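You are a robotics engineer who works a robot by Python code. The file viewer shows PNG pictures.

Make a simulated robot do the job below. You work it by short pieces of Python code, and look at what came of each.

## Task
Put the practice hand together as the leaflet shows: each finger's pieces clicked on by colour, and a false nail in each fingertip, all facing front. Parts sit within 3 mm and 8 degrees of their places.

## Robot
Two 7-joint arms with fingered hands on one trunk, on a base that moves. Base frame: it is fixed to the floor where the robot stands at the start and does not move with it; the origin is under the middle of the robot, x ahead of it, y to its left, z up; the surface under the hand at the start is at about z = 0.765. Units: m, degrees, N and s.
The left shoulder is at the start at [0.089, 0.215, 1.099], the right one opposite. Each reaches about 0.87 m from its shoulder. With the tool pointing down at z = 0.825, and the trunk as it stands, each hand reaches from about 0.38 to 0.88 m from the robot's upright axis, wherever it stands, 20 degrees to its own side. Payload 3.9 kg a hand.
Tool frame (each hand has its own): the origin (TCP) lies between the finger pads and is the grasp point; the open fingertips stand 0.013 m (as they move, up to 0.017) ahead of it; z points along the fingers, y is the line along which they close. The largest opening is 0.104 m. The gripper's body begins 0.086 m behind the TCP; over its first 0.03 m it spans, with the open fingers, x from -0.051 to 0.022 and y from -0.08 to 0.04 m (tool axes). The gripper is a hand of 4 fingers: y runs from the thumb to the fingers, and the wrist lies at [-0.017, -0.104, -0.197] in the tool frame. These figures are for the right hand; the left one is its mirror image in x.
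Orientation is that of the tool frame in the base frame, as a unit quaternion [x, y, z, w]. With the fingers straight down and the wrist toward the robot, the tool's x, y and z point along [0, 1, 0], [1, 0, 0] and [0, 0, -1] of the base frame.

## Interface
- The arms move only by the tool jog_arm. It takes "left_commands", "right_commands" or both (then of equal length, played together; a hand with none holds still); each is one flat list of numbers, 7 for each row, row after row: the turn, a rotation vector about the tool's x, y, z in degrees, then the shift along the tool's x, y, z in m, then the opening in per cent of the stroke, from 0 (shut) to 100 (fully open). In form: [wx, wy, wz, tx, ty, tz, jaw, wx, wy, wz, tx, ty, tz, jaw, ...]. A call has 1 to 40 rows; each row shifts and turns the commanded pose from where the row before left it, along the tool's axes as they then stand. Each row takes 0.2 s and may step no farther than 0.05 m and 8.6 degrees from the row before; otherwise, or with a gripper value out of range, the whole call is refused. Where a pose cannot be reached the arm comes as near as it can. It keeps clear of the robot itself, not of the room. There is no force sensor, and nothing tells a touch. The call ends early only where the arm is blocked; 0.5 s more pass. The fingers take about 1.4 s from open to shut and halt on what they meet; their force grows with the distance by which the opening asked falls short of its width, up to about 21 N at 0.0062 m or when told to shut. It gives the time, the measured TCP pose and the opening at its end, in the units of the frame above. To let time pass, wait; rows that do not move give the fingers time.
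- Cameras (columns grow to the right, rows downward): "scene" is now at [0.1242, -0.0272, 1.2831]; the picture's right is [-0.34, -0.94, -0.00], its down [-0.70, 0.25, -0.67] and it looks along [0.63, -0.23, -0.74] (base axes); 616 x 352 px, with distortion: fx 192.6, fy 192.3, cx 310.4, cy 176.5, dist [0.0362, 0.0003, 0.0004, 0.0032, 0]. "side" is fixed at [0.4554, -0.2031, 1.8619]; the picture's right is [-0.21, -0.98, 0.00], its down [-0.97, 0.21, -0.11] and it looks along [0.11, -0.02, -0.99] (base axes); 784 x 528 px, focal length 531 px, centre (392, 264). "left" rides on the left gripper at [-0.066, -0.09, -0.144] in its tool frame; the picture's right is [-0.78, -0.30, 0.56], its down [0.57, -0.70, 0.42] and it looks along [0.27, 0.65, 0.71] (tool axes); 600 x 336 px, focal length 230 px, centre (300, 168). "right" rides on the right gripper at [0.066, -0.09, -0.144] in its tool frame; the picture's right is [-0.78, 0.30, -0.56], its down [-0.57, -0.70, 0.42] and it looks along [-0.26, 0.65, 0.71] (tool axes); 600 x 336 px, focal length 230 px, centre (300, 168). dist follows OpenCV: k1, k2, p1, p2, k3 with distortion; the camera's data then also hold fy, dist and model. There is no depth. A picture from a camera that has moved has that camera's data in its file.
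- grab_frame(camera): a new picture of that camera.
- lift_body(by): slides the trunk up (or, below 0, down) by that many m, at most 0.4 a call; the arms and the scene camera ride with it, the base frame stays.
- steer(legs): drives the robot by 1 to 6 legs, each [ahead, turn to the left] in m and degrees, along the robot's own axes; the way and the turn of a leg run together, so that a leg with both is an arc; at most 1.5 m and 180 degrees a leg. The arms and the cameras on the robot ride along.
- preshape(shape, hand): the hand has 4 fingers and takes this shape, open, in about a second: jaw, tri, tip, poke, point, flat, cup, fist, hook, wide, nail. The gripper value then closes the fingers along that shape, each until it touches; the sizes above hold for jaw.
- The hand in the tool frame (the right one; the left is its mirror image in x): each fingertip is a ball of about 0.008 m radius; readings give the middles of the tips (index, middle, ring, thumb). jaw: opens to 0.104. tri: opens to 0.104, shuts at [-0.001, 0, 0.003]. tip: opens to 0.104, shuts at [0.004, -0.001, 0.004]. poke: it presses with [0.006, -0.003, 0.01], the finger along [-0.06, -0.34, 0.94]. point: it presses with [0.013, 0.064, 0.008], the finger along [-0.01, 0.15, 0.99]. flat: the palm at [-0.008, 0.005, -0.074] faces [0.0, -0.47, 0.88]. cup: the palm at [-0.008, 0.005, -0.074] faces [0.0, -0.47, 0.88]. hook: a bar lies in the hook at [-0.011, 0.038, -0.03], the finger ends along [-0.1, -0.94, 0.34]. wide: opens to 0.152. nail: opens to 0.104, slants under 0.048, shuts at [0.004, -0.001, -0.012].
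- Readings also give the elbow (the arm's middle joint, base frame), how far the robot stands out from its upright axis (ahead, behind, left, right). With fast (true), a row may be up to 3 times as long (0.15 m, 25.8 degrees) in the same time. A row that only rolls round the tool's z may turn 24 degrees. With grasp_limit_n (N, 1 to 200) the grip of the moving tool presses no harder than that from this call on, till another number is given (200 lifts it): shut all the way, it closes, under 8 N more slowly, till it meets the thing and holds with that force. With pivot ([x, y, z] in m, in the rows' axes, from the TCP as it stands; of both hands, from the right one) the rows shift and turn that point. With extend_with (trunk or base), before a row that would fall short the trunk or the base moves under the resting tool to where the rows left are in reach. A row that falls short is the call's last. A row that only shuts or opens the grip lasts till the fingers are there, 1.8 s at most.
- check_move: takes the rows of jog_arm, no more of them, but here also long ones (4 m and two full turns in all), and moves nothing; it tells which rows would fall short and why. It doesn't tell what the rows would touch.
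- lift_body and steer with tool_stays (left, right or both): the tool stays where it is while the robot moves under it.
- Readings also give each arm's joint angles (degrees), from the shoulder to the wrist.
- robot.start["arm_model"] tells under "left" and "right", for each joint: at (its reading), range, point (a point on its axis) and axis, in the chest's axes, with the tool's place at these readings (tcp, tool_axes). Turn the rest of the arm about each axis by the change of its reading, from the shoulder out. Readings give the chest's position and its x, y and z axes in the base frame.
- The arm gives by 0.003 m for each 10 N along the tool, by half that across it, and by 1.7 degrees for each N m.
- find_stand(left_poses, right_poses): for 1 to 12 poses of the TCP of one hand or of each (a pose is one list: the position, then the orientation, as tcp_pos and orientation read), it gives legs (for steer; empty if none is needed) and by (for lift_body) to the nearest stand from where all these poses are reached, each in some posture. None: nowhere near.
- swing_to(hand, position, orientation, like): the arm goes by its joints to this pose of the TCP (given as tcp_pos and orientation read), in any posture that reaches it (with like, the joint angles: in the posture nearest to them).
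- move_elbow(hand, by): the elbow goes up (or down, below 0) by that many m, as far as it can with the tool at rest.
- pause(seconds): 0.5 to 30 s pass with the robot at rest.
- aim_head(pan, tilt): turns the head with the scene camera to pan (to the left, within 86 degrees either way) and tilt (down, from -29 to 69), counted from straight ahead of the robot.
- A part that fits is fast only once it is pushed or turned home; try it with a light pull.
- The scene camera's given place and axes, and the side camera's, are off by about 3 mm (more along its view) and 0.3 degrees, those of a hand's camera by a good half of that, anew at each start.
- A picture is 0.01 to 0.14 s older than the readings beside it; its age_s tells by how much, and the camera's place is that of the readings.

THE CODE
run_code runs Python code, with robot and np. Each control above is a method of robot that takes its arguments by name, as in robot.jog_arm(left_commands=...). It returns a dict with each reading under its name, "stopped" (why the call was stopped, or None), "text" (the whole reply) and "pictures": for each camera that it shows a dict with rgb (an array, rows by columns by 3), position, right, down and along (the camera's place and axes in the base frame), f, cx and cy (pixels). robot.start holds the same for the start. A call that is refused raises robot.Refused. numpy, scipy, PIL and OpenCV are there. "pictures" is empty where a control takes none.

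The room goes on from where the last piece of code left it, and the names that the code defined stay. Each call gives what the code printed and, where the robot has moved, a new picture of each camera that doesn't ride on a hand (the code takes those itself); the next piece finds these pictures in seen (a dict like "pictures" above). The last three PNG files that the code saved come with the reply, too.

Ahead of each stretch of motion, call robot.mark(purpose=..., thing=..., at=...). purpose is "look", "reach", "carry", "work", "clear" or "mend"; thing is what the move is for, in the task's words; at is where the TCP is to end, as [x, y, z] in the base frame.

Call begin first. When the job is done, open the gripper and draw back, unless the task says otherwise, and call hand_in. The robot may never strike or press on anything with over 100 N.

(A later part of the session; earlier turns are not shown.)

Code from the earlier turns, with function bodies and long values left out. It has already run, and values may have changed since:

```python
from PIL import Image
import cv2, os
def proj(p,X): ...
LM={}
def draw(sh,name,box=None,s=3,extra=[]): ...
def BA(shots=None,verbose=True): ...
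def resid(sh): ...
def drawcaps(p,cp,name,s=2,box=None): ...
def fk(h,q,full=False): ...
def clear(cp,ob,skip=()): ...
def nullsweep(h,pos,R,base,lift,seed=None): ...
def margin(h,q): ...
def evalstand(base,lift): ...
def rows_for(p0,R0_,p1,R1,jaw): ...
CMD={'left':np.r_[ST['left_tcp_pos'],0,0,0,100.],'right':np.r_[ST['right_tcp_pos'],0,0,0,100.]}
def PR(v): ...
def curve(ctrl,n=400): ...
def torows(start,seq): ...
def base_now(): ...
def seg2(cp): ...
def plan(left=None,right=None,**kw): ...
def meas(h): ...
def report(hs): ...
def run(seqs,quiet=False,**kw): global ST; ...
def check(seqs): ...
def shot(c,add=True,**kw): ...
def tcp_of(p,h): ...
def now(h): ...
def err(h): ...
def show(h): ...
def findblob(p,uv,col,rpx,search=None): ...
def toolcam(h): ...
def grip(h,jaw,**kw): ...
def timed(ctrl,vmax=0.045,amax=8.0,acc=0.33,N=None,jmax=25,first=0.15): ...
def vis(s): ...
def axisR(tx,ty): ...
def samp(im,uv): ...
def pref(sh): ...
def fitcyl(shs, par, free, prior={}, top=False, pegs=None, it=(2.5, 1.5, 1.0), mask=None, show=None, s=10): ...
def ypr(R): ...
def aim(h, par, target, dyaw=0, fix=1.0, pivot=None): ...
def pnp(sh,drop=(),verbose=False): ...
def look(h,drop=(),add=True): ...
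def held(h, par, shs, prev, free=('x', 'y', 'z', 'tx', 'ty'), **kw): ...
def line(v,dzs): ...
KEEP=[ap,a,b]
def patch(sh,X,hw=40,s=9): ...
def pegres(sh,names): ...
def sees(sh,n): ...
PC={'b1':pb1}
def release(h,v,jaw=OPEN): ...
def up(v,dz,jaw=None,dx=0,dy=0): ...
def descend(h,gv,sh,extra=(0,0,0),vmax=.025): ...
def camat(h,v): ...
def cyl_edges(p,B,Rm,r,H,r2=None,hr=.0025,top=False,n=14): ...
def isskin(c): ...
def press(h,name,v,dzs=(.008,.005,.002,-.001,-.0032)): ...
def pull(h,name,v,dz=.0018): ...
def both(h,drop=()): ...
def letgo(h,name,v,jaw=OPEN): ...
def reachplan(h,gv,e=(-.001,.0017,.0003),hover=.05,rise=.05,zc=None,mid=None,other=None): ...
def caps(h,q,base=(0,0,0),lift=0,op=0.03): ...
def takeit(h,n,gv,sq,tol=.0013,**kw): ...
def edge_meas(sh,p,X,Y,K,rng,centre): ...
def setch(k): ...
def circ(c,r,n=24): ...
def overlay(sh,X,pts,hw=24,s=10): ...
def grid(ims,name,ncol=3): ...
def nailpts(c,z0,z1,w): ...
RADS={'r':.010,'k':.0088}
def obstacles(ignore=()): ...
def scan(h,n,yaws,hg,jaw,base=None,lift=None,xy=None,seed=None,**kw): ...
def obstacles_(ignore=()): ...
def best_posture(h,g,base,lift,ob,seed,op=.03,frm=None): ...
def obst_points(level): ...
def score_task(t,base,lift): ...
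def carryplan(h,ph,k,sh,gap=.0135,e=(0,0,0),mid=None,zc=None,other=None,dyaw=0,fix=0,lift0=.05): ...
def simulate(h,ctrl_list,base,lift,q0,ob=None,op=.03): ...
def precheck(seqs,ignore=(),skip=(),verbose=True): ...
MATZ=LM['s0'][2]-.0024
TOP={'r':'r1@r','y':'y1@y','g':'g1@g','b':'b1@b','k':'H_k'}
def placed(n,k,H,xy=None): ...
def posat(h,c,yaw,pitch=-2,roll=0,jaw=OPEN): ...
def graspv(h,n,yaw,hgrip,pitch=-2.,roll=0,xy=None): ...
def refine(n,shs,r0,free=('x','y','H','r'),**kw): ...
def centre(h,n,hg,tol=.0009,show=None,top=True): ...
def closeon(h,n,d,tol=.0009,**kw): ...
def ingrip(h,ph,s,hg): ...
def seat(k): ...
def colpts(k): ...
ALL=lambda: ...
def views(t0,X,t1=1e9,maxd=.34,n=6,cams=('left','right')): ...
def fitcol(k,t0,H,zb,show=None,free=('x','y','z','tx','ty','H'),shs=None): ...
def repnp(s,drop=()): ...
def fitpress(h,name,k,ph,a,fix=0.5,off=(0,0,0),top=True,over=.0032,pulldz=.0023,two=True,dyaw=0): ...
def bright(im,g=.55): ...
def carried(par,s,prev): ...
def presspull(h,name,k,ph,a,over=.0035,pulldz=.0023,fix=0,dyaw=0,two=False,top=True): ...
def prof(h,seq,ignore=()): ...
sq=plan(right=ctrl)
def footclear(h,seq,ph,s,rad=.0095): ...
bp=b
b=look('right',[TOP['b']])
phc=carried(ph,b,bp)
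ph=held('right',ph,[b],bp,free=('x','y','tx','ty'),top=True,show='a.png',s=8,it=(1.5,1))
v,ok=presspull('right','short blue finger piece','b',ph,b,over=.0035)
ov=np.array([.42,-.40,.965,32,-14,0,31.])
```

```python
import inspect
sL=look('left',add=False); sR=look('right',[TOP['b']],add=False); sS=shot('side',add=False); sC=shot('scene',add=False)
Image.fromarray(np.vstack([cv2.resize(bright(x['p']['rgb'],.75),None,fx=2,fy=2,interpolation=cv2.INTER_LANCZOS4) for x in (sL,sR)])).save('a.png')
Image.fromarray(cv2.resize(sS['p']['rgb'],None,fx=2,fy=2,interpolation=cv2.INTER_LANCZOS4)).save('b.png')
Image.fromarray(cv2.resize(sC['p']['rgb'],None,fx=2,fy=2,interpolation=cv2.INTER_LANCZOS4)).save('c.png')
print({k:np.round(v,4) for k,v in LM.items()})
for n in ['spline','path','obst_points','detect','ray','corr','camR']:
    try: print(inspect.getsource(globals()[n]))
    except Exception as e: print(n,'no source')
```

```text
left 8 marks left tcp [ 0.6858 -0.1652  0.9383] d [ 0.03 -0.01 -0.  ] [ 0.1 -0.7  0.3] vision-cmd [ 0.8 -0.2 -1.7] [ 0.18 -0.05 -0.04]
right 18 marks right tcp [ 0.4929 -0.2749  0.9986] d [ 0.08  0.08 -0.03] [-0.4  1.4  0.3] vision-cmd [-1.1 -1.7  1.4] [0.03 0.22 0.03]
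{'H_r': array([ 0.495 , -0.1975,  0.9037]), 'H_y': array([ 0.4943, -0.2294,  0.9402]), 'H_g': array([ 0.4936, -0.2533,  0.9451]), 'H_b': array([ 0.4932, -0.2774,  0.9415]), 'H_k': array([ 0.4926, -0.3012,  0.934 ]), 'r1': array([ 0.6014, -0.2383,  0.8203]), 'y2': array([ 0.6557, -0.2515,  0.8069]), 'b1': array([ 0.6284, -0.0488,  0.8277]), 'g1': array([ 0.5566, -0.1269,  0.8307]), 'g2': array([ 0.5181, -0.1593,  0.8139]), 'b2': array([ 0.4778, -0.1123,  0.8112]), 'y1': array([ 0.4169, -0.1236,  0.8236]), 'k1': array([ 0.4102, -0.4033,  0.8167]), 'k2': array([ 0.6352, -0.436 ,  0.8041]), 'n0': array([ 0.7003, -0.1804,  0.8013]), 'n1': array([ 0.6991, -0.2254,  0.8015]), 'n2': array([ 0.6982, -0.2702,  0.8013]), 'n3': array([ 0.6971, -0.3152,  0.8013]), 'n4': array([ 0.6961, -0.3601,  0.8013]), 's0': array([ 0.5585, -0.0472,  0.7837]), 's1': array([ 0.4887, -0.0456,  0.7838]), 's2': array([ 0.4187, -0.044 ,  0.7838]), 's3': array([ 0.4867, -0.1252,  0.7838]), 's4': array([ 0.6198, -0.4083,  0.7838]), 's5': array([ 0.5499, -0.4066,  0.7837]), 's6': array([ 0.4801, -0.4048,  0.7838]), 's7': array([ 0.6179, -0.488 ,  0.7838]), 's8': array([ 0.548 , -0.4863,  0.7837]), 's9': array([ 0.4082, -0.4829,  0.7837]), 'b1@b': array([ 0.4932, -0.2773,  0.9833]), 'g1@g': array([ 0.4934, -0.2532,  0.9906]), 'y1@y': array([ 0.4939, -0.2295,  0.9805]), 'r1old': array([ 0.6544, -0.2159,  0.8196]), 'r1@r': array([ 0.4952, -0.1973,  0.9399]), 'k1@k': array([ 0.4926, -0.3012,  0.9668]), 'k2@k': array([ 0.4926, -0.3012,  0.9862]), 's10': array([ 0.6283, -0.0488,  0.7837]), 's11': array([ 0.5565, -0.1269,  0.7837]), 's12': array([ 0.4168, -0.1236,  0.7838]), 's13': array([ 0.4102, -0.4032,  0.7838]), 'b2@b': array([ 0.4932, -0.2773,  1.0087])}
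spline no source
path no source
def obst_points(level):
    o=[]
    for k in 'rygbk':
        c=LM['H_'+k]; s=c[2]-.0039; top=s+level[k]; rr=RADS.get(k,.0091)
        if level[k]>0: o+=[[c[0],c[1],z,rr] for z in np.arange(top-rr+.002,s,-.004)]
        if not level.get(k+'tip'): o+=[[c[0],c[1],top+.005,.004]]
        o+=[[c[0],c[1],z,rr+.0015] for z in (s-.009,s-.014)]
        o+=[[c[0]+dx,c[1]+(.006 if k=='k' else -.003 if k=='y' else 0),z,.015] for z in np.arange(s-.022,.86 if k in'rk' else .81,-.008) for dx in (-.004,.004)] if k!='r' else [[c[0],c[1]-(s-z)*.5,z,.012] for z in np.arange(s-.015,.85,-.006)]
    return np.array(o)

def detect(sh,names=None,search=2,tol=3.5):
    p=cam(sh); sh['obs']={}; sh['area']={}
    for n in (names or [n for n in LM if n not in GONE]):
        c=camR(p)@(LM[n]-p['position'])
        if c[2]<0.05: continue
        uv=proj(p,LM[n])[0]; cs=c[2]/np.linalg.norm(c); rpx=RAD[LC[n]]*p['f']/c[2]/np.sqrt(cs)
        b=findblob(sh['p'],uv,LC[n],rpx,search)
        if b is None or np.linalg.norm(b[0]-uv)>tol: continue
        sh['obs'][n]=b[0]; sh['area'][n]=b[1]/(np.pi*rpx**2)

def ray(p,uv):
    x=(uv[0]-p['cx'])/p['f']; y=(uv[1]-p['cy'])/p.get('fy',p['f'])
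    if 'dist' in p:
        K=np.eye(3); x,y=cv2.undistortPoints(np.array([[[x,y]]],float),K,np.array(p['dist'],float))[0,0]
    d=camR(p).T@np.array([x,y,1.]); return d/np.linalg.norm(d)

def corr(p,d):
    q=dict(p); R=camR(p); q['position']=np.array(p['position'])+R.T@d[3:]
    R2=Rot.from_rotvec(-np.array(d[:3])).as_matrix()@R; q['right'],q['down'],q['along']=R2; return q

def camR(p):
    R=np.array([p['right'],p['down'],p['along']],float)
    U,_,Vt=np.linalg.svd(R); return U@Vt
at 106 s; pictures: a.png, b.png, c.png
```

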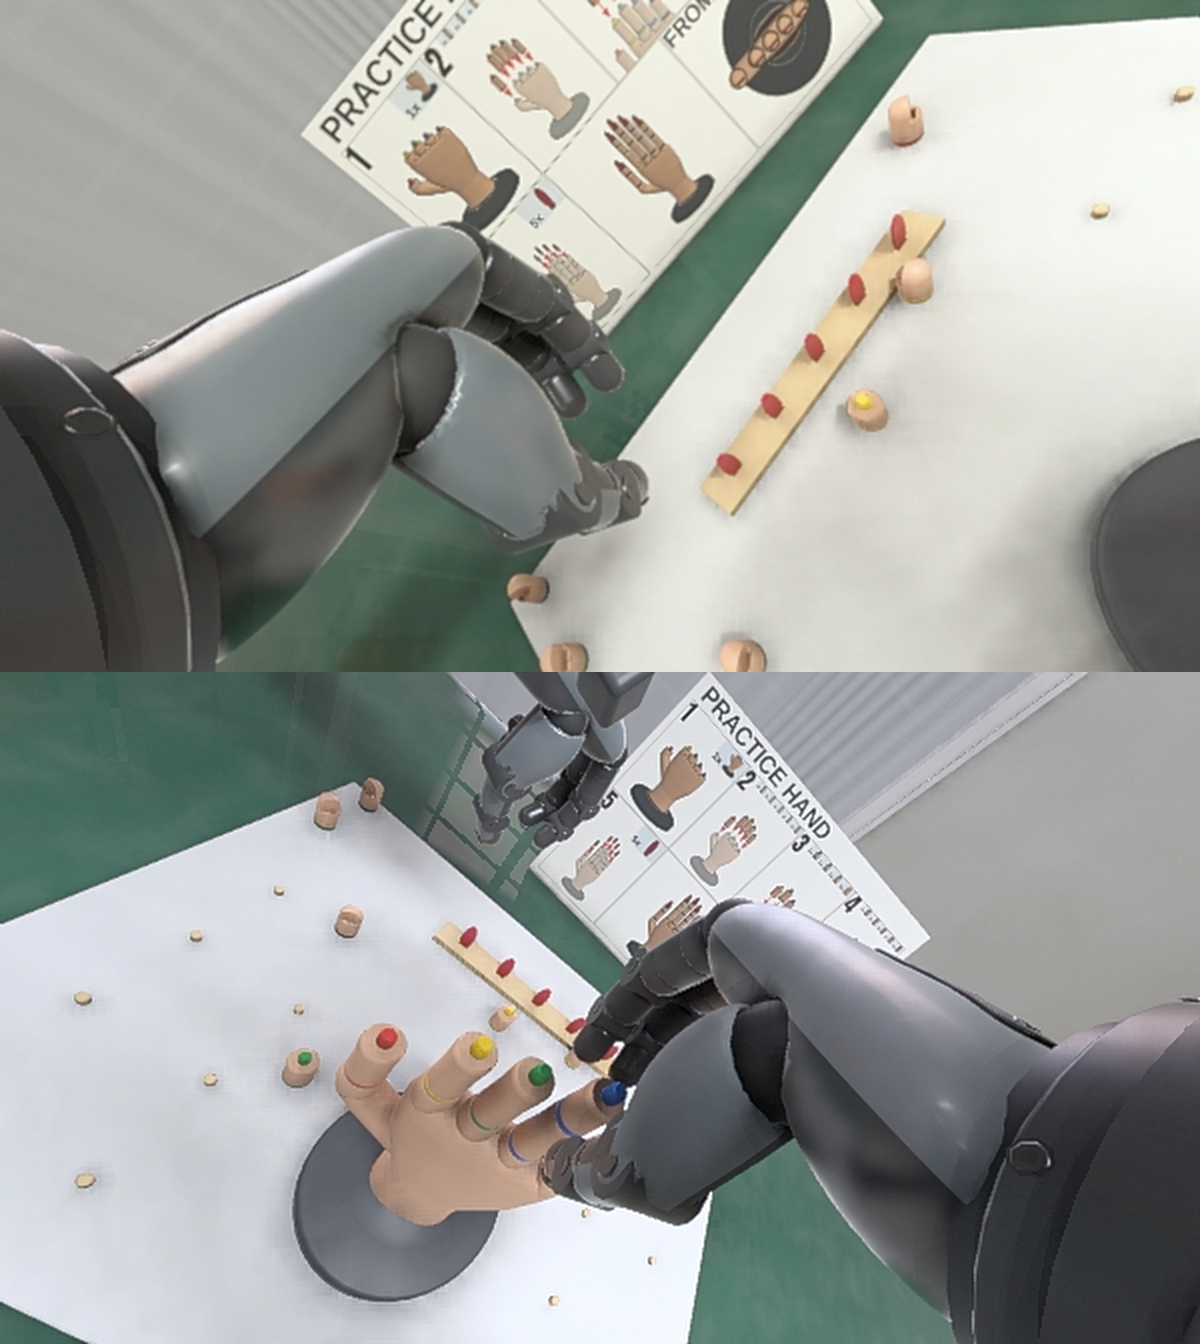

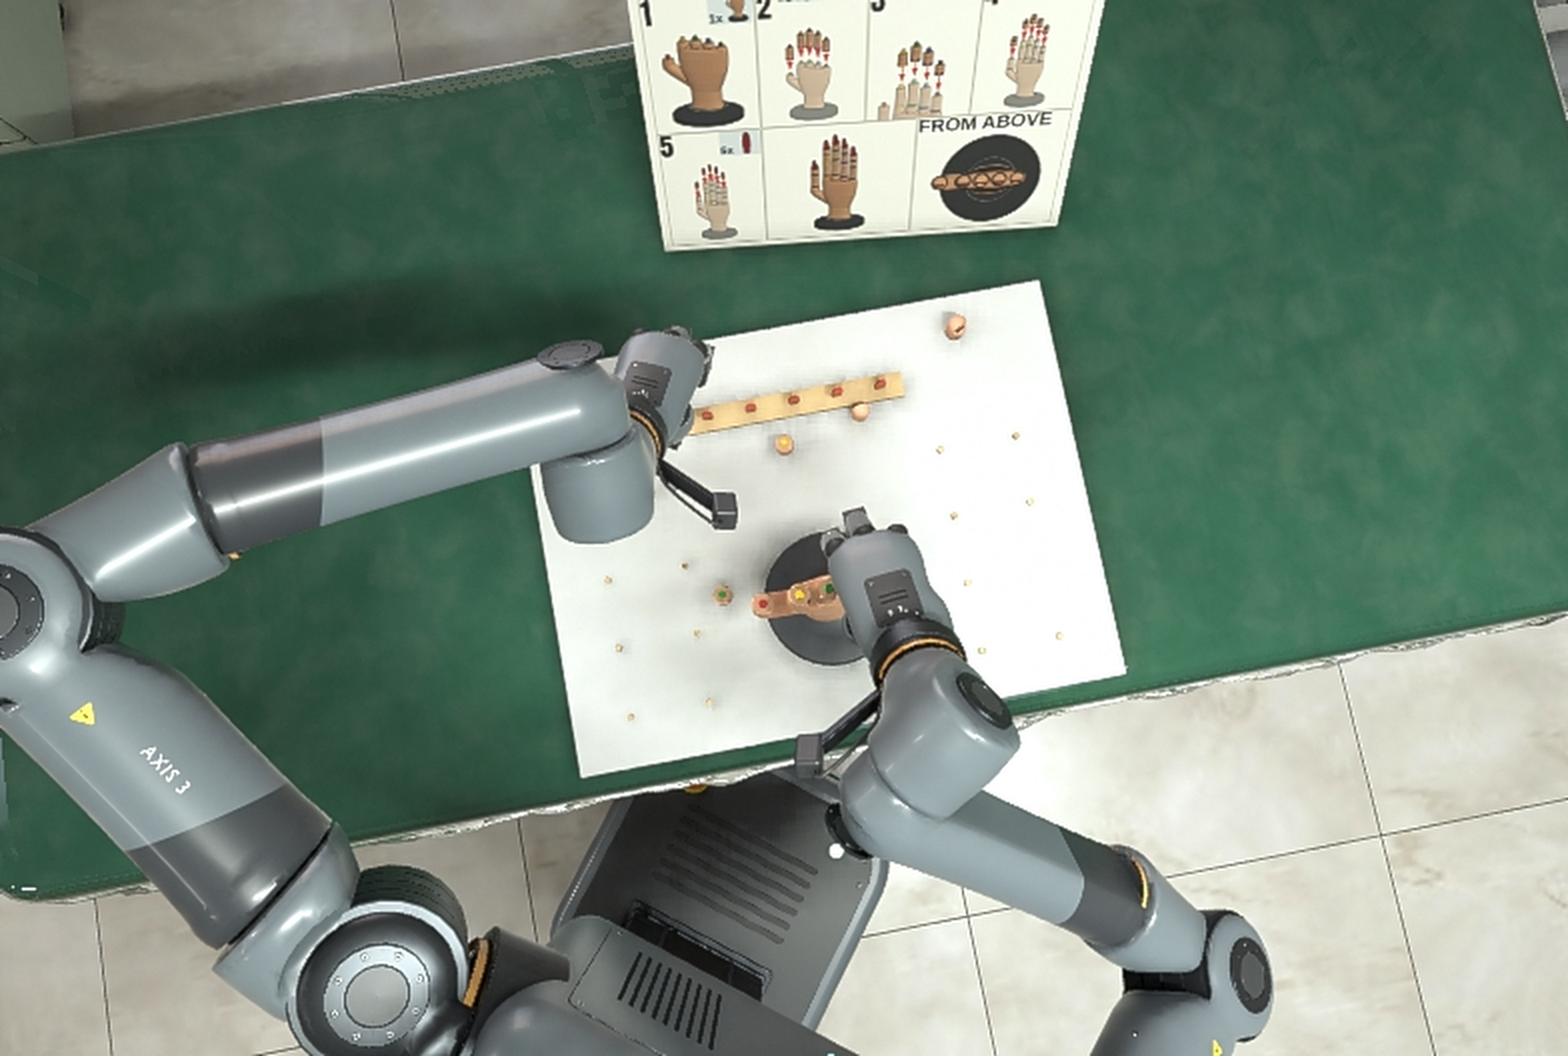

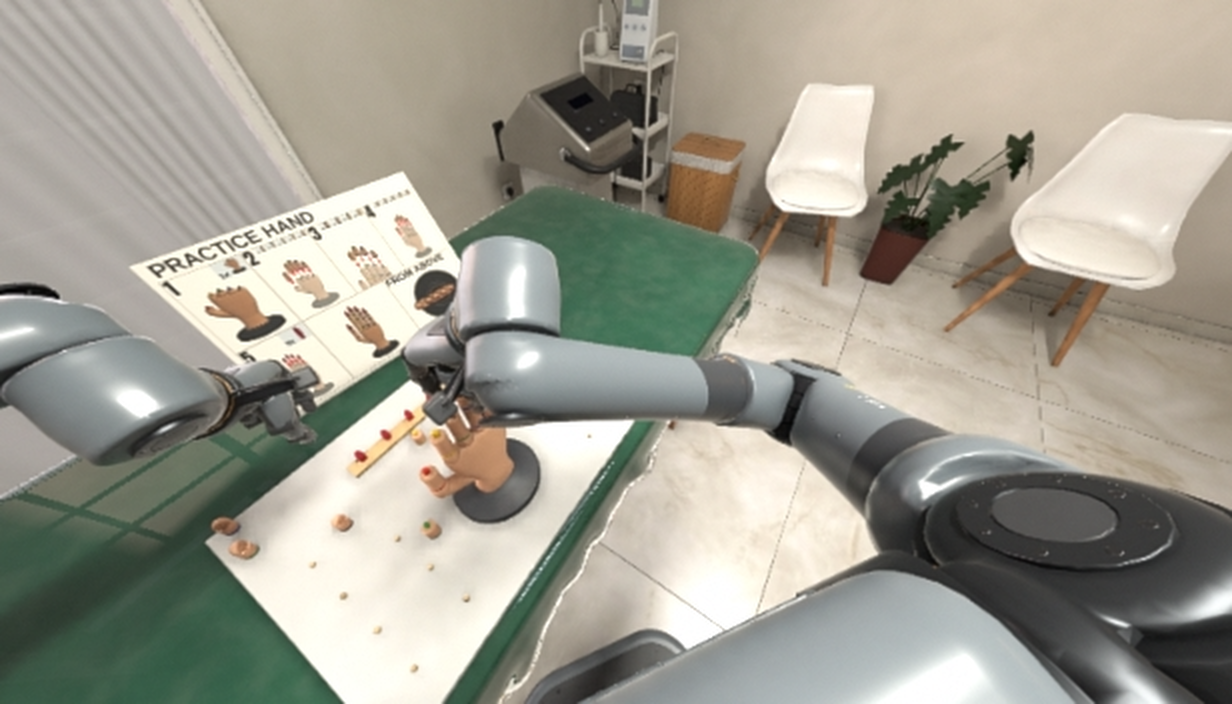

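```python
KEEP.extend([sL,sR])
setch('y')
shs=views(60,LM['y2'],maxd=.42,n=5); print([(s['cam'],s['st']['clock']) for s in shs])
PC['y2']=refine('y2',shs,.009,free=('x','y','H'),show='a.png',s=8)
for yaw,roll,pitch in [(-60,0,-2),(-65,0,-2),(-70,0,-2),(-60,0,-8),(-65,-6,-2),(-65,6,-2),(-55,0,-8),(-50,0,-2)]:
    print(roll,pitch,end=' '); scan('left','y2',[yaw],.0145,27,roll=roll,pitch=pitch)
```

```text
[('right', 82.5), ('right', 88.4), ('left', 63.2), ('right', 77.4), ('right', 90.7)]
fit {'x': 655.79, 'y': -251.58, 'z': 781.33, 'tx': 0.0, 'ty': 0.0, 'r': 9.0, 'r2': 9.0, 'H': 21.73, 'hr': 3.8, 'hp': 3.9} sd {'x': 0.06, 'y': 0.04, 'H': 0.1} n [72, 66, 20, 63, 68]
0 -2 -60 ik 0.0001 margin 38 [  76.   71. -100.  101. -126.   26. -128.] arm 87.6 wrist hand 5.2 m2
0 -2 -65 ik 0.0 margin 32 [  77.   71. -103.   99. -118.   21. -140.] arm 95.5 j7 hand 8.1 m2
0 -2 -70 ik 0.0001 margin 17 [  78.   71. -106.   97. -105.   16. -155.] arm 101.8 j7 hand 7.7 r1
0 -8 -60 ik 0.0 margin 21 [  73.   73.  -97.  106. -143.   26. -113.] arm 81.7 wrist hand 6.1 m2
-6 -2 -65 ik 0.0001 margin 13 [  77.   72. -107.   95.  -95.   13. -159.] arm 96.9 j7 hand 6.8 m2
6 -2 -65 ik 0.0001 margin 34 [  77.   70. -100.  103. -130.   29. -130.] arm 78.4 wrist hand 9.3 m2
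0 -8 -55 ik 0.0 margin 17 [  72.   72.  -96.  108. -147.   32. -106.] arm 71.1 wrist hand 3.3 m2
0 -2 -50 ik 0.0 margin 29 [  75.   70.  -97.  104. -135.   36. -112.] arm 70.3 wrist hand -1.0 m2
at 106 s; pictures: none, as the robot has not moved
```

```python
LM['y2'][:2]=[PC['y2']['x'],PC['y2']['y']]
ov=np.array([.42,-.40,.975,32,-14,0,31.])
c=CMD['right']
sq1=plan(right=[up(c,.03),up(c,.055),np.array([.465,-.33,1.06,14,-7,0,31]),np.array([.43,-.39,1.01,28,-12,0,31]),ov])
precheck(sq1,skip=()); prof('right',sq1['right']); check(sq1)
p=camat('right',ov)
for k in 'rygbk': print(k,proj(p,seat(k)).round(),proj(p,seat(k)+[0,0,.08]).round())
gv=graspv('left','y2',-65,.0145,roll=4); gv[6]=27
hv=up(gv,.045); hv[:3]-=[.0005,.0002,-.0005]
sq2=plan(left=[np.array([.665,-.225,.905,-52,-2,3,27]),hv]); precheck(sq2); prof('left',sq2['left']); check(sq2)
```

```text
rows 27 clear {'right': (np.float64(0.0056), 'th2', 1)} arms (np.float64(0.055), 'cam', 5) ikerr {'right': np.float64(0.0002)} {'right': [16.0, 40.0, -12.0, 133.0, 74.0, -78.0, -18.0]}
6:th2 7:th2 18:th2 31:i3 42:i3 55:i2 59:i2 65:i2 69:i2 | joint margin 6
['every row is in reach']
r [[223.  81.]] [[253.  26.]]
y [[250.  73.]] [[289.  10.]]
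g [[265.  81.]] [[309.  16.]]
b [[286.  84.]] [[337.  15.]]
k [[286. 115.]] [[336.  54.]]
rows 27 clear {'left': (np.float64(0.0268), 'm3', 26)} arms (np.float64(0.038), 'cam', 17) ikerr {'left': np.float64(0.0002)} {'left': [79.0, 75.0, -98.0, 105.0, -118.0, 30.0, -140.0]}
109:i3 103:cam 92:cam 79:cam 65:cam 50:cam 40:cam 30:m3 27:m3 | joint margin 24
['every row is in reach']
at 106 s; pictures: scene, side
```

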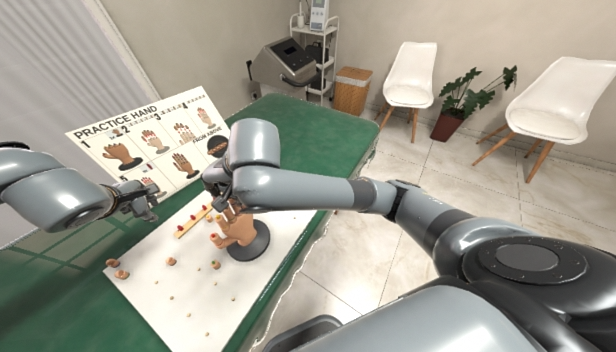

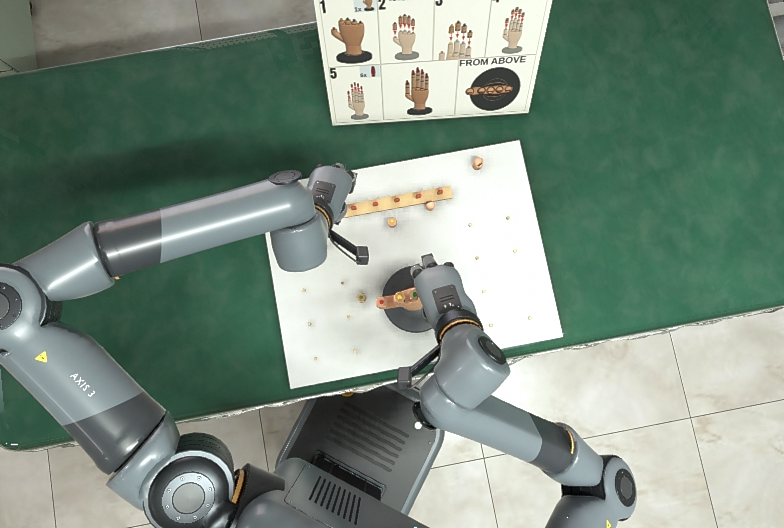

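```python
robot.mark(purpose='clear',thing='blue middle piece',at=[float(x) for x in ov[:3]])
S=sq1['right']; run({'right':S[:4]},quiet=True)
robot.mark(purpose='reach',thing='yellow middle piece',at=[float(x) for x in gv[:3]])
Lq=sq2['left']; Rq=np.vstack([S[4:]]+[S[-1:]]*(len(Lq)-len(S[4:])))
w,a,e=precheck({'left':Lq,'right':Rq}); assert a[0]>.03
run({'left':Lq,'right':Rq})
sL,sR=both('left')
Image.fromarray(np.vstack([cv2.resize(bright(x['p']['rgb'],.75),None,fx=2,fy=2,interpolation=cv2.INTER_LANCZOS4) for x in (sL,sR)])).save('a.png')
Image.fromarray(bright(patch(sR,seat('b')-[0,0,.035],60,8),.75)).save('b.png')
```

```text
rows 27 clear {'left': (np.float64(0.0268), 'm3', 26), 'right': (np.float64(0.0419), 'i3', 0)} arms (np.float64(0.104), 'cam', 0) ikerr {'left': np.float64(0.0002), 'right': np.float64(0.0001)} {'left': [79.0, 75.0, -98.0, 105.0, -119.0, 29.0, -140.0], 'right': [16.0, 40.0, -12.0, 133.0, 74.0, -78.0, -18.0]}
t 109.4 chest [0.1125, -0.0401, 1.1715]
left cmd [0.6536, -0.2515, 0.8447, -65.0, -2.0, 4.0, 27.0] meas-cmd mm [ 2.9 -0.5 -0.7] deg [-0.06 -0.03  0.03] w 0.0301 q [81.1, 75.1, -100.0, 105.0, -118.0, 28.7, -139.7]
   tips [[-0.0087, 0.022, 0.0041], [0.011, 0.0213, 0.0042], [0.0292, -0.0065, -0.054], [-0.0001, -0.0231, 0.0029]]
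right cmd [0.42, -0.4, 0.975, 32.0, -14.0, 0.0, 31.0] meas-cmd mm [ 1.  -3.5  1.8] deg [-0.28  0.07 -0.27] w 0.0324 q [16.5, 40.8, -11.9, 133.1, 74.3, -77.9, -17.7]
   tips [[0.0087, 0.0237, 0.003], [-0.011, 0.0248, 0.004], [-0.0303, -0.0067, -0.0538], [0.0003, -0.0248, 0.0025]]
left 9 marks left tcp [ 0.6539 -0.252   0.844 ] d [0.12 0.06 0.06] [ 0.1 -1.  -1. ] vision-cmd [ 0.4 -0.5 -0.7] [0.01 0.06 0.11]
right 17 marks right tcp [ 0.4197 -0.4021  0.9761] d [ 0.03  0.08 -0.02] [ 0.3  0.4 -0.9] vision-cmd [-0.3 -2.1  1.1] [-0.09 -0.01 -0.13]
at 109 s; pictures: scene, side, a.png, b.png
```

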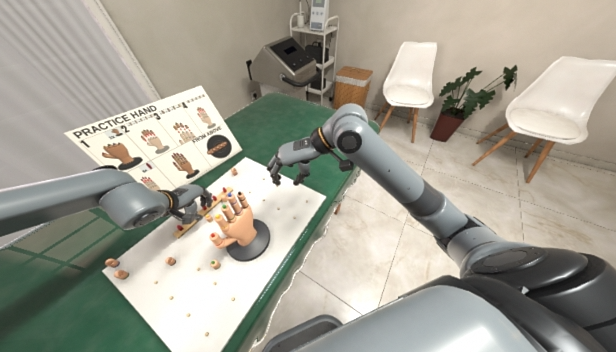

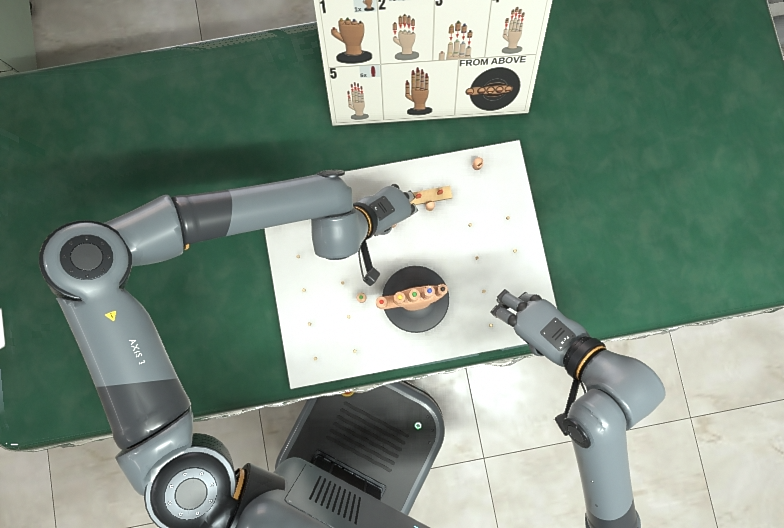

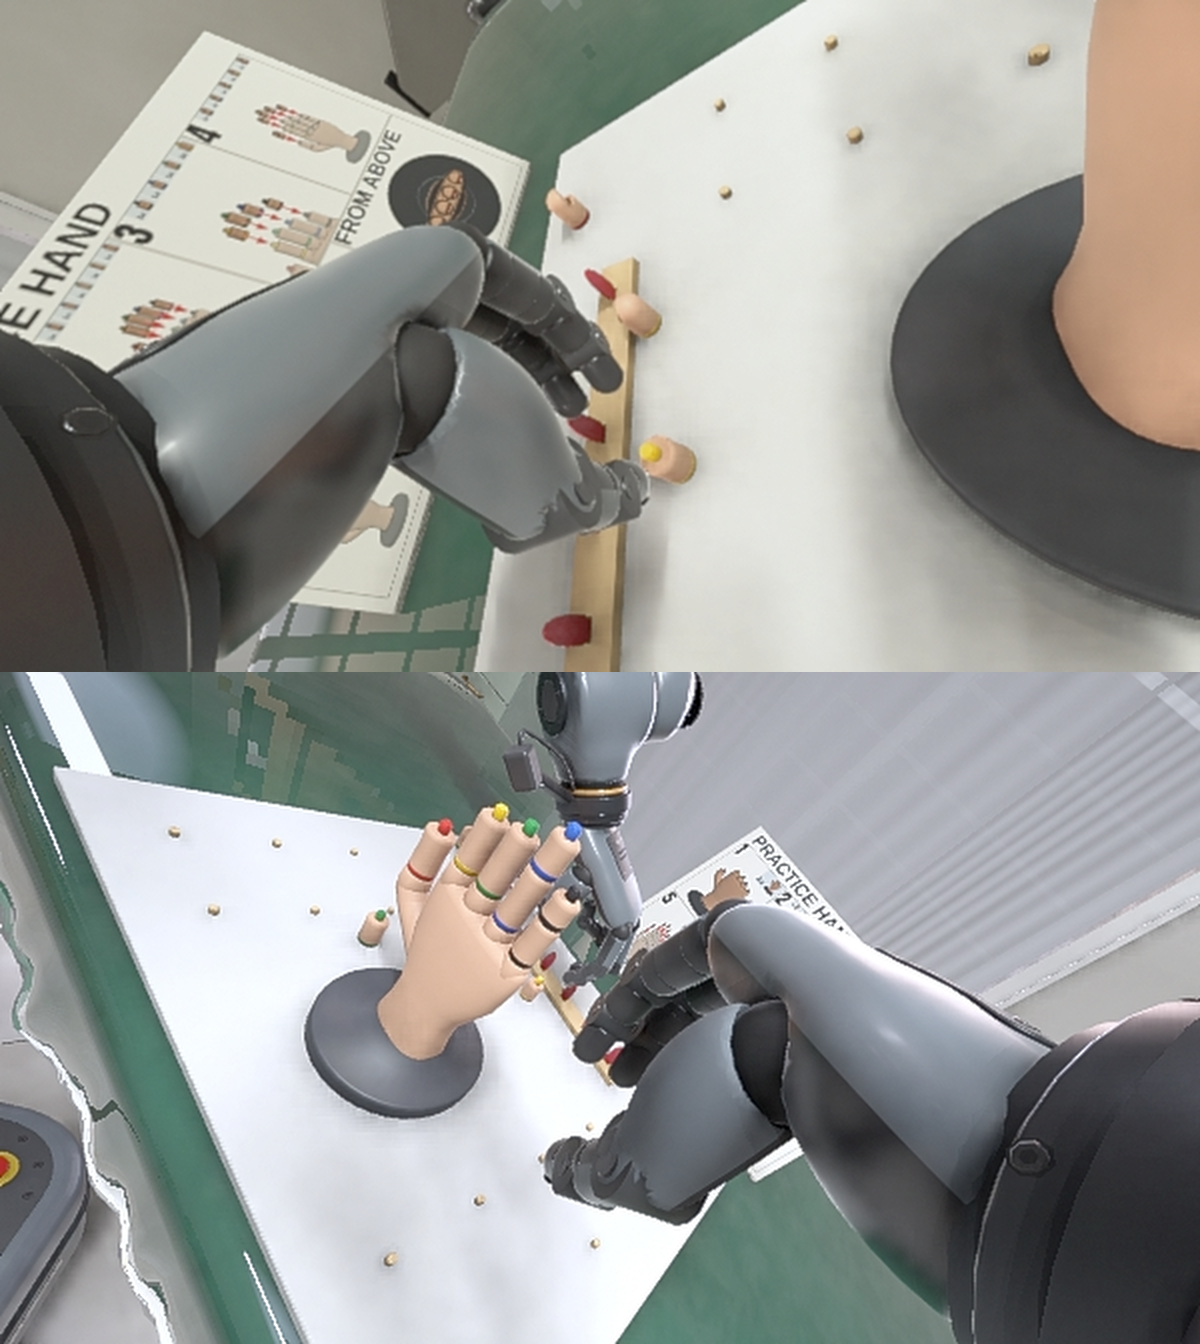

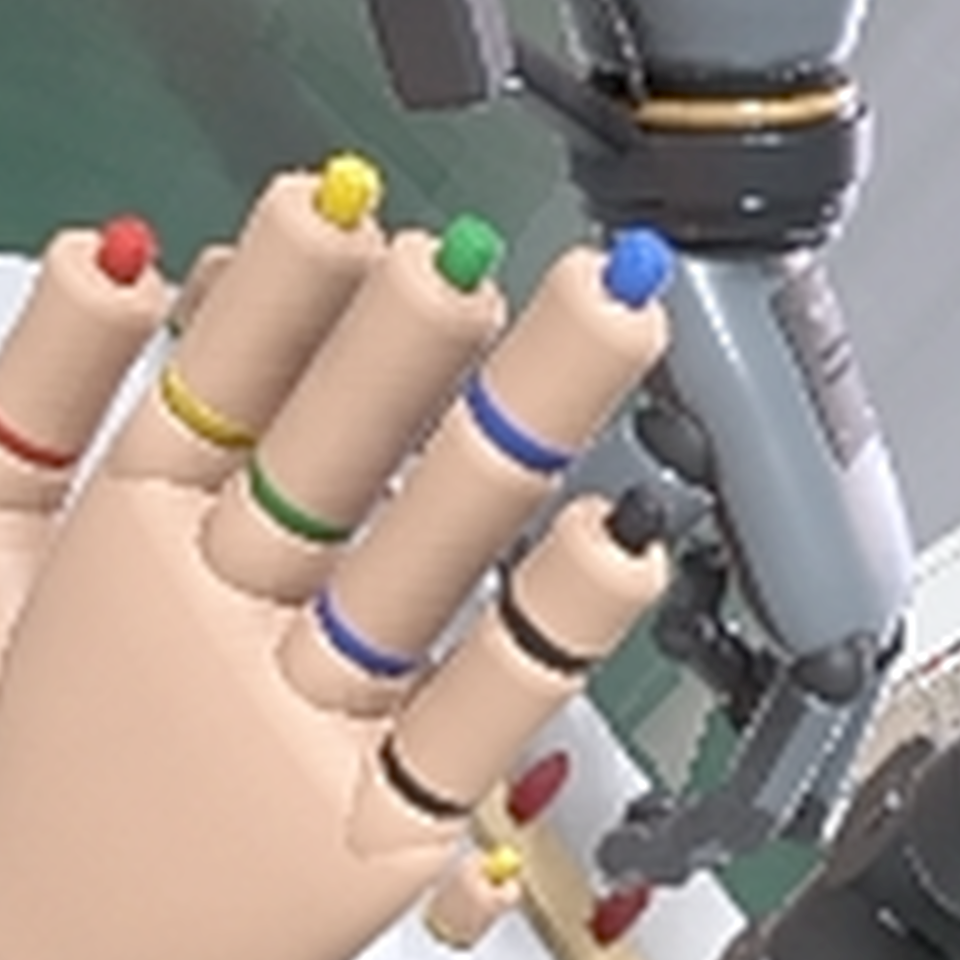

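```python
setch('y'); q=fitcyl([sL]+shs,PC['y2'],['x','y','H'],top=True,it=(1.5,1,1)); q1=fitcyl([sL],PC['y2'],['x','y'],top=True,it=(1.5,1,1))
for k,H in (('k',.0185),('b',.0253),('g',.0453),('y',.0395),('r',.0355)):
    setch(k); c=seat(k); rr=RADS.get(k,.009)
    par=dict(x=c[0],y=c[1],z=c[2]-H,tx=0,ty=0,r=rr,r2=rr,H=H,hr=.0038,hp=.0039)
    print(k,(c*1e3).round(1),end=' '); qq=fitcyl([sR],par,['x','y','z','H'],top=True,it=(1.5,1,1),prior={'x':(c[0],.0005),'y':(c[1],.0005)})
print(pegres(sR,[TOP[k] for k in 'rygbk']))
sq=descend('left',gv,sL); precheck(sq,['y2']); prof('left',sq['left'],['y2'])
```

```text
fit {'x': 655.76, 'y': -251.64, 'z': 781.33, 'tx': 0.0, 'ty': 0.0, 'r': 9.0, 'r2': 9.0, 'H': 21.97, 'hr': 3.8, 'hp': 3.9} sd {'x': 0.05, 'y': 0.03, 'H': 0.11} n [68, 72, 65, 20, 63, 67]
fit {'x': 655.78, 'y': -251.73, 'z': 781.33, 'tx': 0.0, 'ty': 0.0, 'r': 9.0, 'r2': 9.0, 'H': 21.73, 'hr': 3.8, 'hp': 3.9} sd {'x': 0.08, 'y': 0.06} n [68]
k [ 492.6 -301.2  982.3] fit {'x': 492.84, 'y': -301.26, 'z': 964.1, 'tx': 0.0, 'ty': 0.0, 'r': 8.8, 'r2': 8.8, 'H': 18.96, 'hr': 3.8, 'hp': 3.9} sd {'x': 0.43, 'y': 0.23, 'z': 0.3, 'H': 0.19} n [73]
b [ 493.2 -277.3 1004.8] fit {'x': 493.39, 'y': -277.39, 'z': 979.98, 'tx': 0.0, 'ty': 0.0, 'r': 9.0, 'r2': 9.0, 'H': 25.26, 'hr': 3.8, 'hp': 3.9} sd {'x': 0.41, 'y': 0.26, 'z': 0.25, 'H': 0.18} n [71]
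g [ 493.4 -253.2  986.7] fit {'x': 493.2, 'y': -253.46, 'z': 940.78, 'tx': 0.0, 'ty': 0.0, 'r': 9.0, 'r2': 9.0, 'H': 46.02, 'hr': 3.8, 'hp': 3.9} sd {'x': 0.4, 'y': 0.3, 'z': 0.32, 'H': 0.22} n [70]
y [ 493.9 -229.5  976.6] fit {'x': 493.76, 'y': -229.58, 'z': 936.68, 'tx': 0.0, 'ty': 0.0, 'r': 9.0, 'r2': 9.0, 'H': 39.95, 'hr': 3.8, 'hp': 3.9} sd {'x': 0.38, 'y': 0.32, 'z': 0.31, 'H': 0.22} n [73]
r [ 495.2 -197.3  936. ] fit {'x': 495.34, 'y': -197.23, 'z': 900.97, 'tx': 0.0, 'ty': 0.0, 'r': 10.0, 'r2': 10.0, 'H': 35.32, 'hr': 3.8, 'hp': 3.9} sd {'x': 0.35, 'y': 0.35, 'z': 0.35, 'H': 0.24} n [71]
{'r1@r': [-0.05, 0.01], 'y1@y': [0.11, -0.43], 'g1@g': [0.38, -0.86], 'k2@k': [1.77, 0.13]}
rows 15 clear {'left': (np.float64(0.0091), 'm2', 14)} arms (np.float64(0.176), 'cam', 0) ikerr {'left': np.float64(0.0001)} {'left': [76.0, 71.0, -99.0, 102.0, -126.0, 27.0, -134.0]}
25:m3 17:m2 11:m2 9:m2 9:m2 | joint margin 33
at 109 s; pictures: none, as the robot has not moved
```

```python
LM[TOP['k']]=np.array([.4927,-.3013,.9830+.0039]); LM[TOP['b']]=np.array([.4933,-.2773,1.0052+.0039])
PC['y2']=q; setch('y')
run(sq,quiet=True)
s1,q1,d=centre('left','y2',.0145)
assert np.linalg.norm(d[:2])<.003
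s2=closeon('left','y2',d)
ph=held('left',q1,[s2],s2,top=True,it=(2,1.5,1),prior={'z':(MATZ,.0004),'tx':(0,.03),'ty':(0,.03)},show='a.png',s=8)
ingrip('left',ph,s2,.0145)
```

```text
left 5 marks left tcp [ 0.6536 -0.2522  0.7992] d [ 0.02 -0.01 -0.11] [0.6 0.3 0.2] vision-cmd [-0.1 -1.5 -0.6] [-0.11 -0.    0.25]
fit {'x': 655.36, 'y': -251.57, 'z': 781.33, 'tx': 0.0, 'ty': 0.0, 'r': 9.0, 'r2': 9.0, 'H': 21.97, 'hr': 3.8, 'hp': 3.9} sd {'x': 0.08, 'y': 0.06} n [65]
piece - grip centre mm [ 0.1  0.9 -0. ]
t 112.2 chest [0.1125, -0.0399, 1.1715]
left cmd [0.6537, -0.2498, 0.7999, -65.0, -2.0, 4.0, 0.0] meas-cmd mm [ 2.2 -0.   0.3] deg [ 0.05 -0.01  0.28] w 0.0126 q [75.5, 71.0, -99.1, 101.6, -126.2, 26.8, -134.0]
   tips [[-0.0079, 0.0126, 0.0033], [0.0116, 0.0104, 0.0028], [0.0301, -0.007, -0.0561], [0.0001, -0.0145, 0.0018]]
left 4 marks left tcp [ 0.6539 -0.2504  0.7991] d [ 0.03 -0.01 -0.05] [ 0.3 -0.3  0.1] vision-cmd [ 0.2 -0.7 -0.8] [-0.09  0.09  0.19]
pred [ 655.4 -251.6  781.3] [-0. -0.]
fit {'x': 654.82, 'y': -250.38, 'z': 781.4, 'tx': 0.6, 'ty': -0.4, 'r': 9.0, 'r2': 9.0, 'H': 21.97, 'hr': 3.8, 'hp': 3.9} sd {'x': 0.28, 'y': 0.22, 'z': 0.37, 'tx': 0.53, 'ty': 0.61} n [52]
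in tool [0.5 0.3 3.2]
at 112 s; pictures: scene, side, a.png
```

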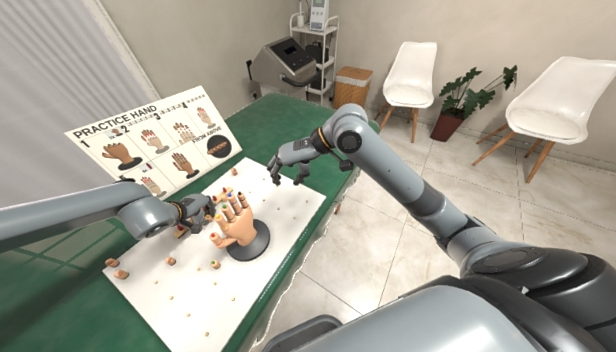

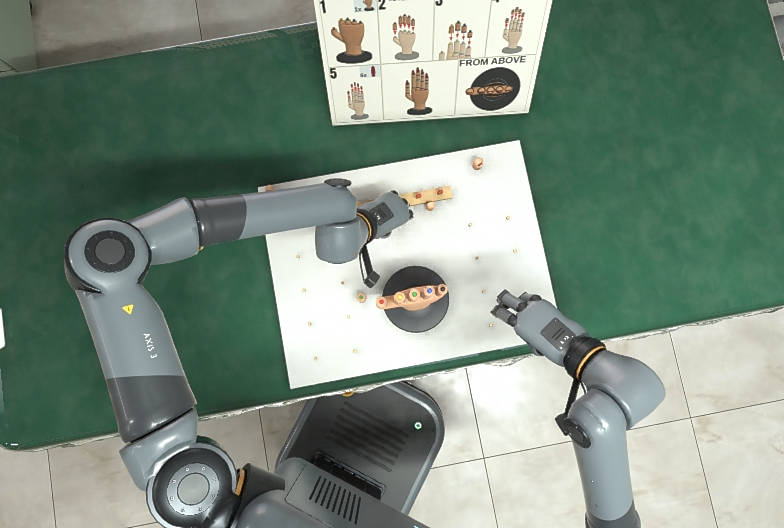

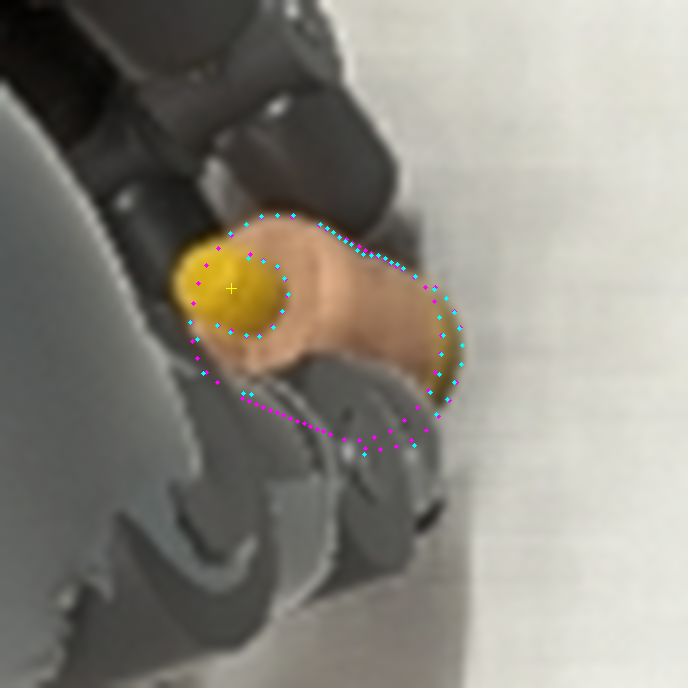

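```python
for dyaw in (65,60,55,50):
    tgt=seat('y')+[0,0,.0135]; v=aim('left',ph,tgt,dyaw=dyaw,fix=0); v[:3]+=(s2['t']-CMD['left'][:3])-np.array([.0005,.0003,-.0003])
    c=CMD['left']
    ctrl=[up(c,.04),np.r_[.645,-.247,.92,c[3]+dyaw*.25,c[4:]],np.r_[.58,-.235,1.04,c[3]+dyaw*.75,c[4:]],up(v,.04,dx=.008),v]
    sq=plan(left=ctrl); print(dyaw); precheck(sq); prof('left',sq['left']); footclear('left',sq['left'],ph,s2)
    prof('left',np.array([*sq['left'],up(v,-.017)]))
```

```text
65
rows 39 clear {'left': (np.float64(0.0101), 'i3', 38)} arms (np.float64(0.089), 'cam', 38) ikerr {'left': np.float64(0.0002)} {'left': [102.0, 57.0, -85.0, 124.0, -104.0, 103.0, -57.0]}
11:m2 13:m2 24:m2 31:cam 50:cam 63:cam 76:th1 70:th1 63:th2 49:th2 32:th2 15:i3 10:i3 | joint margin 11
foot clearance [35, 35, 38, 55, 87, 104, 95, 80, 67, 47, 24, 11, 5]
11:m2 13:m2 24:m2 31:cam 50:cam 63:cam 76:th1 70:th1 63:th2 49:th2 32:th2 15:i3 10:i3 3:i3 | joint margin 11
60
rows 39 clear {'left': (np.float64(0.009), 'i3', 38)} arms (np.float64(0.097), 'cam', 38) ikerr {'left': np.float64(0.0002)} {'left': [103.0, 59.0, -85.0, 126.0, -105.0, 101.0, -61.0]}
11:m2 12:m2 23:m2 31:cam 50:cam 64:cam 77:th1 70:th1 63:th2 48:th2 31:i3 14:i3 9:i3 | joint margin 14
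foot clearance [35, 35, 37, 52, 84, 104, 95, 80, 66, 45, 23, 11, 5]
11:m2 12:m2 23:m2 31:cam 50:cam 64:cam 77:th1 70:th1 63:th2 48:th2 31:i3 14:i3 9:i3 1:i3 | joint margin 14
55
rows 36 clear {'left': (np.float64(0.0079), 'i3', 35)} arms (np.float64(0.106), 'cam', 35) ikerr {'left': np.float64(0.0001)} {'left': [103.0, 61.0, -85.0, 128.0, -107.0, 98.0, -65.0]}
11:m2 13:m2 24:m2 33:cam 55:cam 73:cam 74:th1 66:th2 50:th2 32:i3 13:i3 8:i3 | joint margin 16
foot clearance [35, 35, 38, 55, 91, 101, 86, 70, 47, 24, 11, 5]
11:m2 13:m2 24:m2 33:cam 55:cam 73:cam 74:th1 66:th2 50:th2 32:i3 13:i3 8:i3 0:i3 | joint margin 16
50
rows 36 clear {'left': (np.float64(0.0068), 'i3', 35)} arms (np.float64(0.115), 'cam', 35) ikerr {'left': np.float64(0.0002)} {'left': [103.0, 63.0, -86.0, 130.0, -108.0, 95.0, -70.0]}
11:m2 12:m2 23:m2 33:cam 55:cam 74:cam 74:th1 66:th2 50:th2 30:i3 12:i3 7:i3 | joint margin 14
foot clearance [35, 35, 37, 53, 87, 101, 86, 69, 46, 23, 11, 5]
11:m2 12:m2 23:m2 33:cam 55:cam 74:cam 74:th1 66:th2 50:th2 30:i3 12:i3 7:i3 -1:i3 | joint margin 14
at 112 s; pictures: none, as the robot has not moved
```

```python
dyaw=65
v=aim('left',ph,seat('y')+[0,0,.0135],dyaw=dyaw,fix=0); v[:3]+=(s2['t']-CMD['left'][:3])-np.array([.0005,.0003,-.0003])
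c=CMD['left']
ctrl=[up(c,.04),np.r_[.645,-.247,.92,c[3]+dyaw*.25,c[4:]],np.r_[.58,-.235,1.04,c[3]+dyaw*.75,c[4:]],up(v,.04,dx=.008),v]
sq=plan(left=ctrl); check(sq)
robot.mark(purpose='carry',thing='yellow middle piece',at=[float(x) for x in v[:3]])
run(sq)
a,b=both('left',[TOP['y']]); setch('y')
ph2=held('left',ph,[a,b],s2,top=True,it=(2,1.5,1),show='a.png',s=8); ingrip('left',ph2,a,.0145); print('seat',seat('y'))
```

```text
['every row is in reach']
t 115.3 chest [0.1122, -0.04, 1.1733]
left cmd [0.4931, -0.2307, 1.0081, 0.0, -2.0, 4.0, 0.0] meas-cmd mm [ 1.  -1.  -1.4] deg [-0.03 -0.36  0.14] w 0.0113 q [105.6, 56.8, -89.0, 124.0, -102.7, 100.7, -56.4]
   tips [[-0.0079, 0.0126, 0.0033], [0.0116, 0.0104, 0.0028], [0.0305, -0.0043, -0.0632], [0.0001, -0.0127, 0.0024]]
left 17 marks left tcp [ 0.4932 -0.2313  1.0073] d [ 0.05 -0.03 -0.03] [-0.1 -0.  -0.7] vision-cmd [ 0.1 -0.6 -0.8] [-0.01 -0.23  0.  ]
right 17 marks right tcp [ 0.4196 -0.4019  0.9767] d [-0.03  0.03 -0.04] [ 0.7 -0.1 -0.9] vision-cmd [-0.4 -1.9  1.7] [-0.15  0.04 -0.13]
pred [ 493.6 -230.4  989.6] [0.8 0.2]
fit {'x': 493.87, 'y': -230.62, 'z': 990.13, 'tx': 1.7, 'ty': 1.8, 'r': 9.0, 'r2': 9.0, 'H': 21.97, 'hr': 3.8, 'hp': 3.9} sd {'x': 0.24, 'y': 0.15, 'z': 0.19, 'tx': 0.56, 'ty': 0.77} n [47, 41]
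in tool [0.  1.  2.7]
seat [ 0.4939 -0.2295  0.9766]
at 115 s; pictures: scene, side, a.png
```

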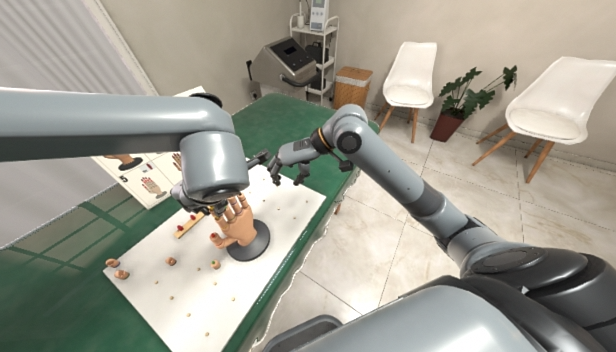

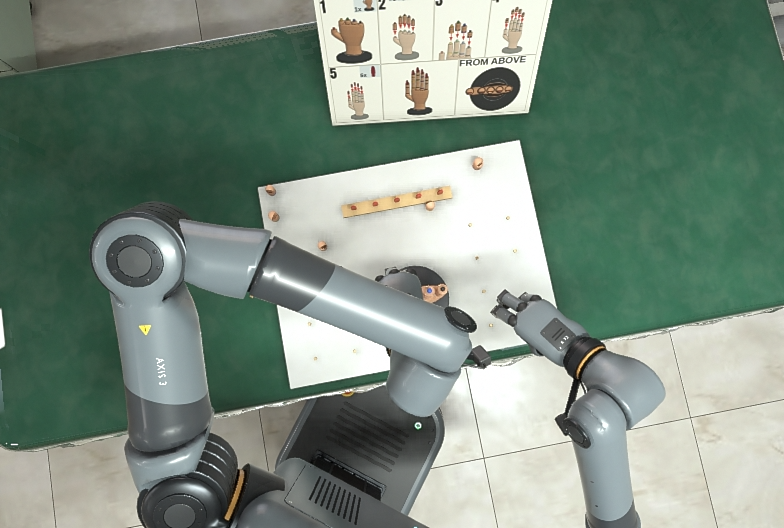

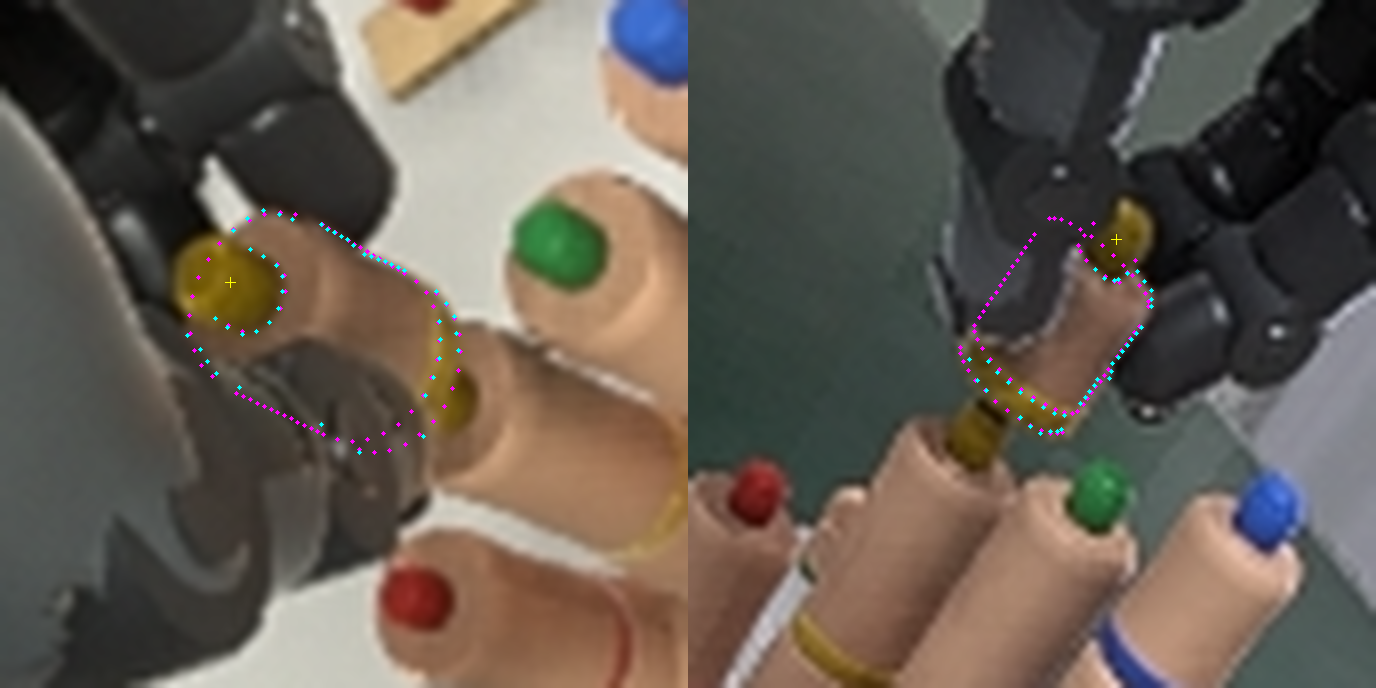

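```python
v,ok=presspull('left','yellow middle piece','y',ph2,a,over=.0035,fix=.4,two=True)
```

```text
left 16 marks left tcp [ 0.4928 -0.2299  0.9939] d [-0.11 -0.02  0.11] [-0.  -0.2 -1. ] vision-cmd [-0.1 -0.5  2.8] [-0.13 -0.01  0.06]
foot by the hand [ 493.6 -229.5  976.7] seat [ 493.9 -229.5  976.6] arm gave 3.6
right 17 marks right tcp [ 0.4195 -0.4014  0.9771] d [0.09 0.02 0.  ] [-0.7 -0.2 -0.3] vision-cmd [-0.5 -1.4  2.1] [-0.17  0.05 -0.1 ]
left 16 marks left tcp [ 0.4928 -0.2298  0.9948] d [ 0.01  0.01 -0.  ] [0.3 0.1 0.5] vision-cmd [-0.1 -0.4 -2.4] [ 0.02  0.15 -0.02]
under the pull mm: hand rose 0.94 arm held back 1.66
right 17 marks right tcp [ 0.42   -0.4021  0.9766] d [ 0.07  0.1  -0.01] [0.2 0.  1. ] vision-cmd [-0.  -2.1  1.6] [-0.11  0.09 -0.14]
OK
at 118 s; pictures: scene, side, a.png
```

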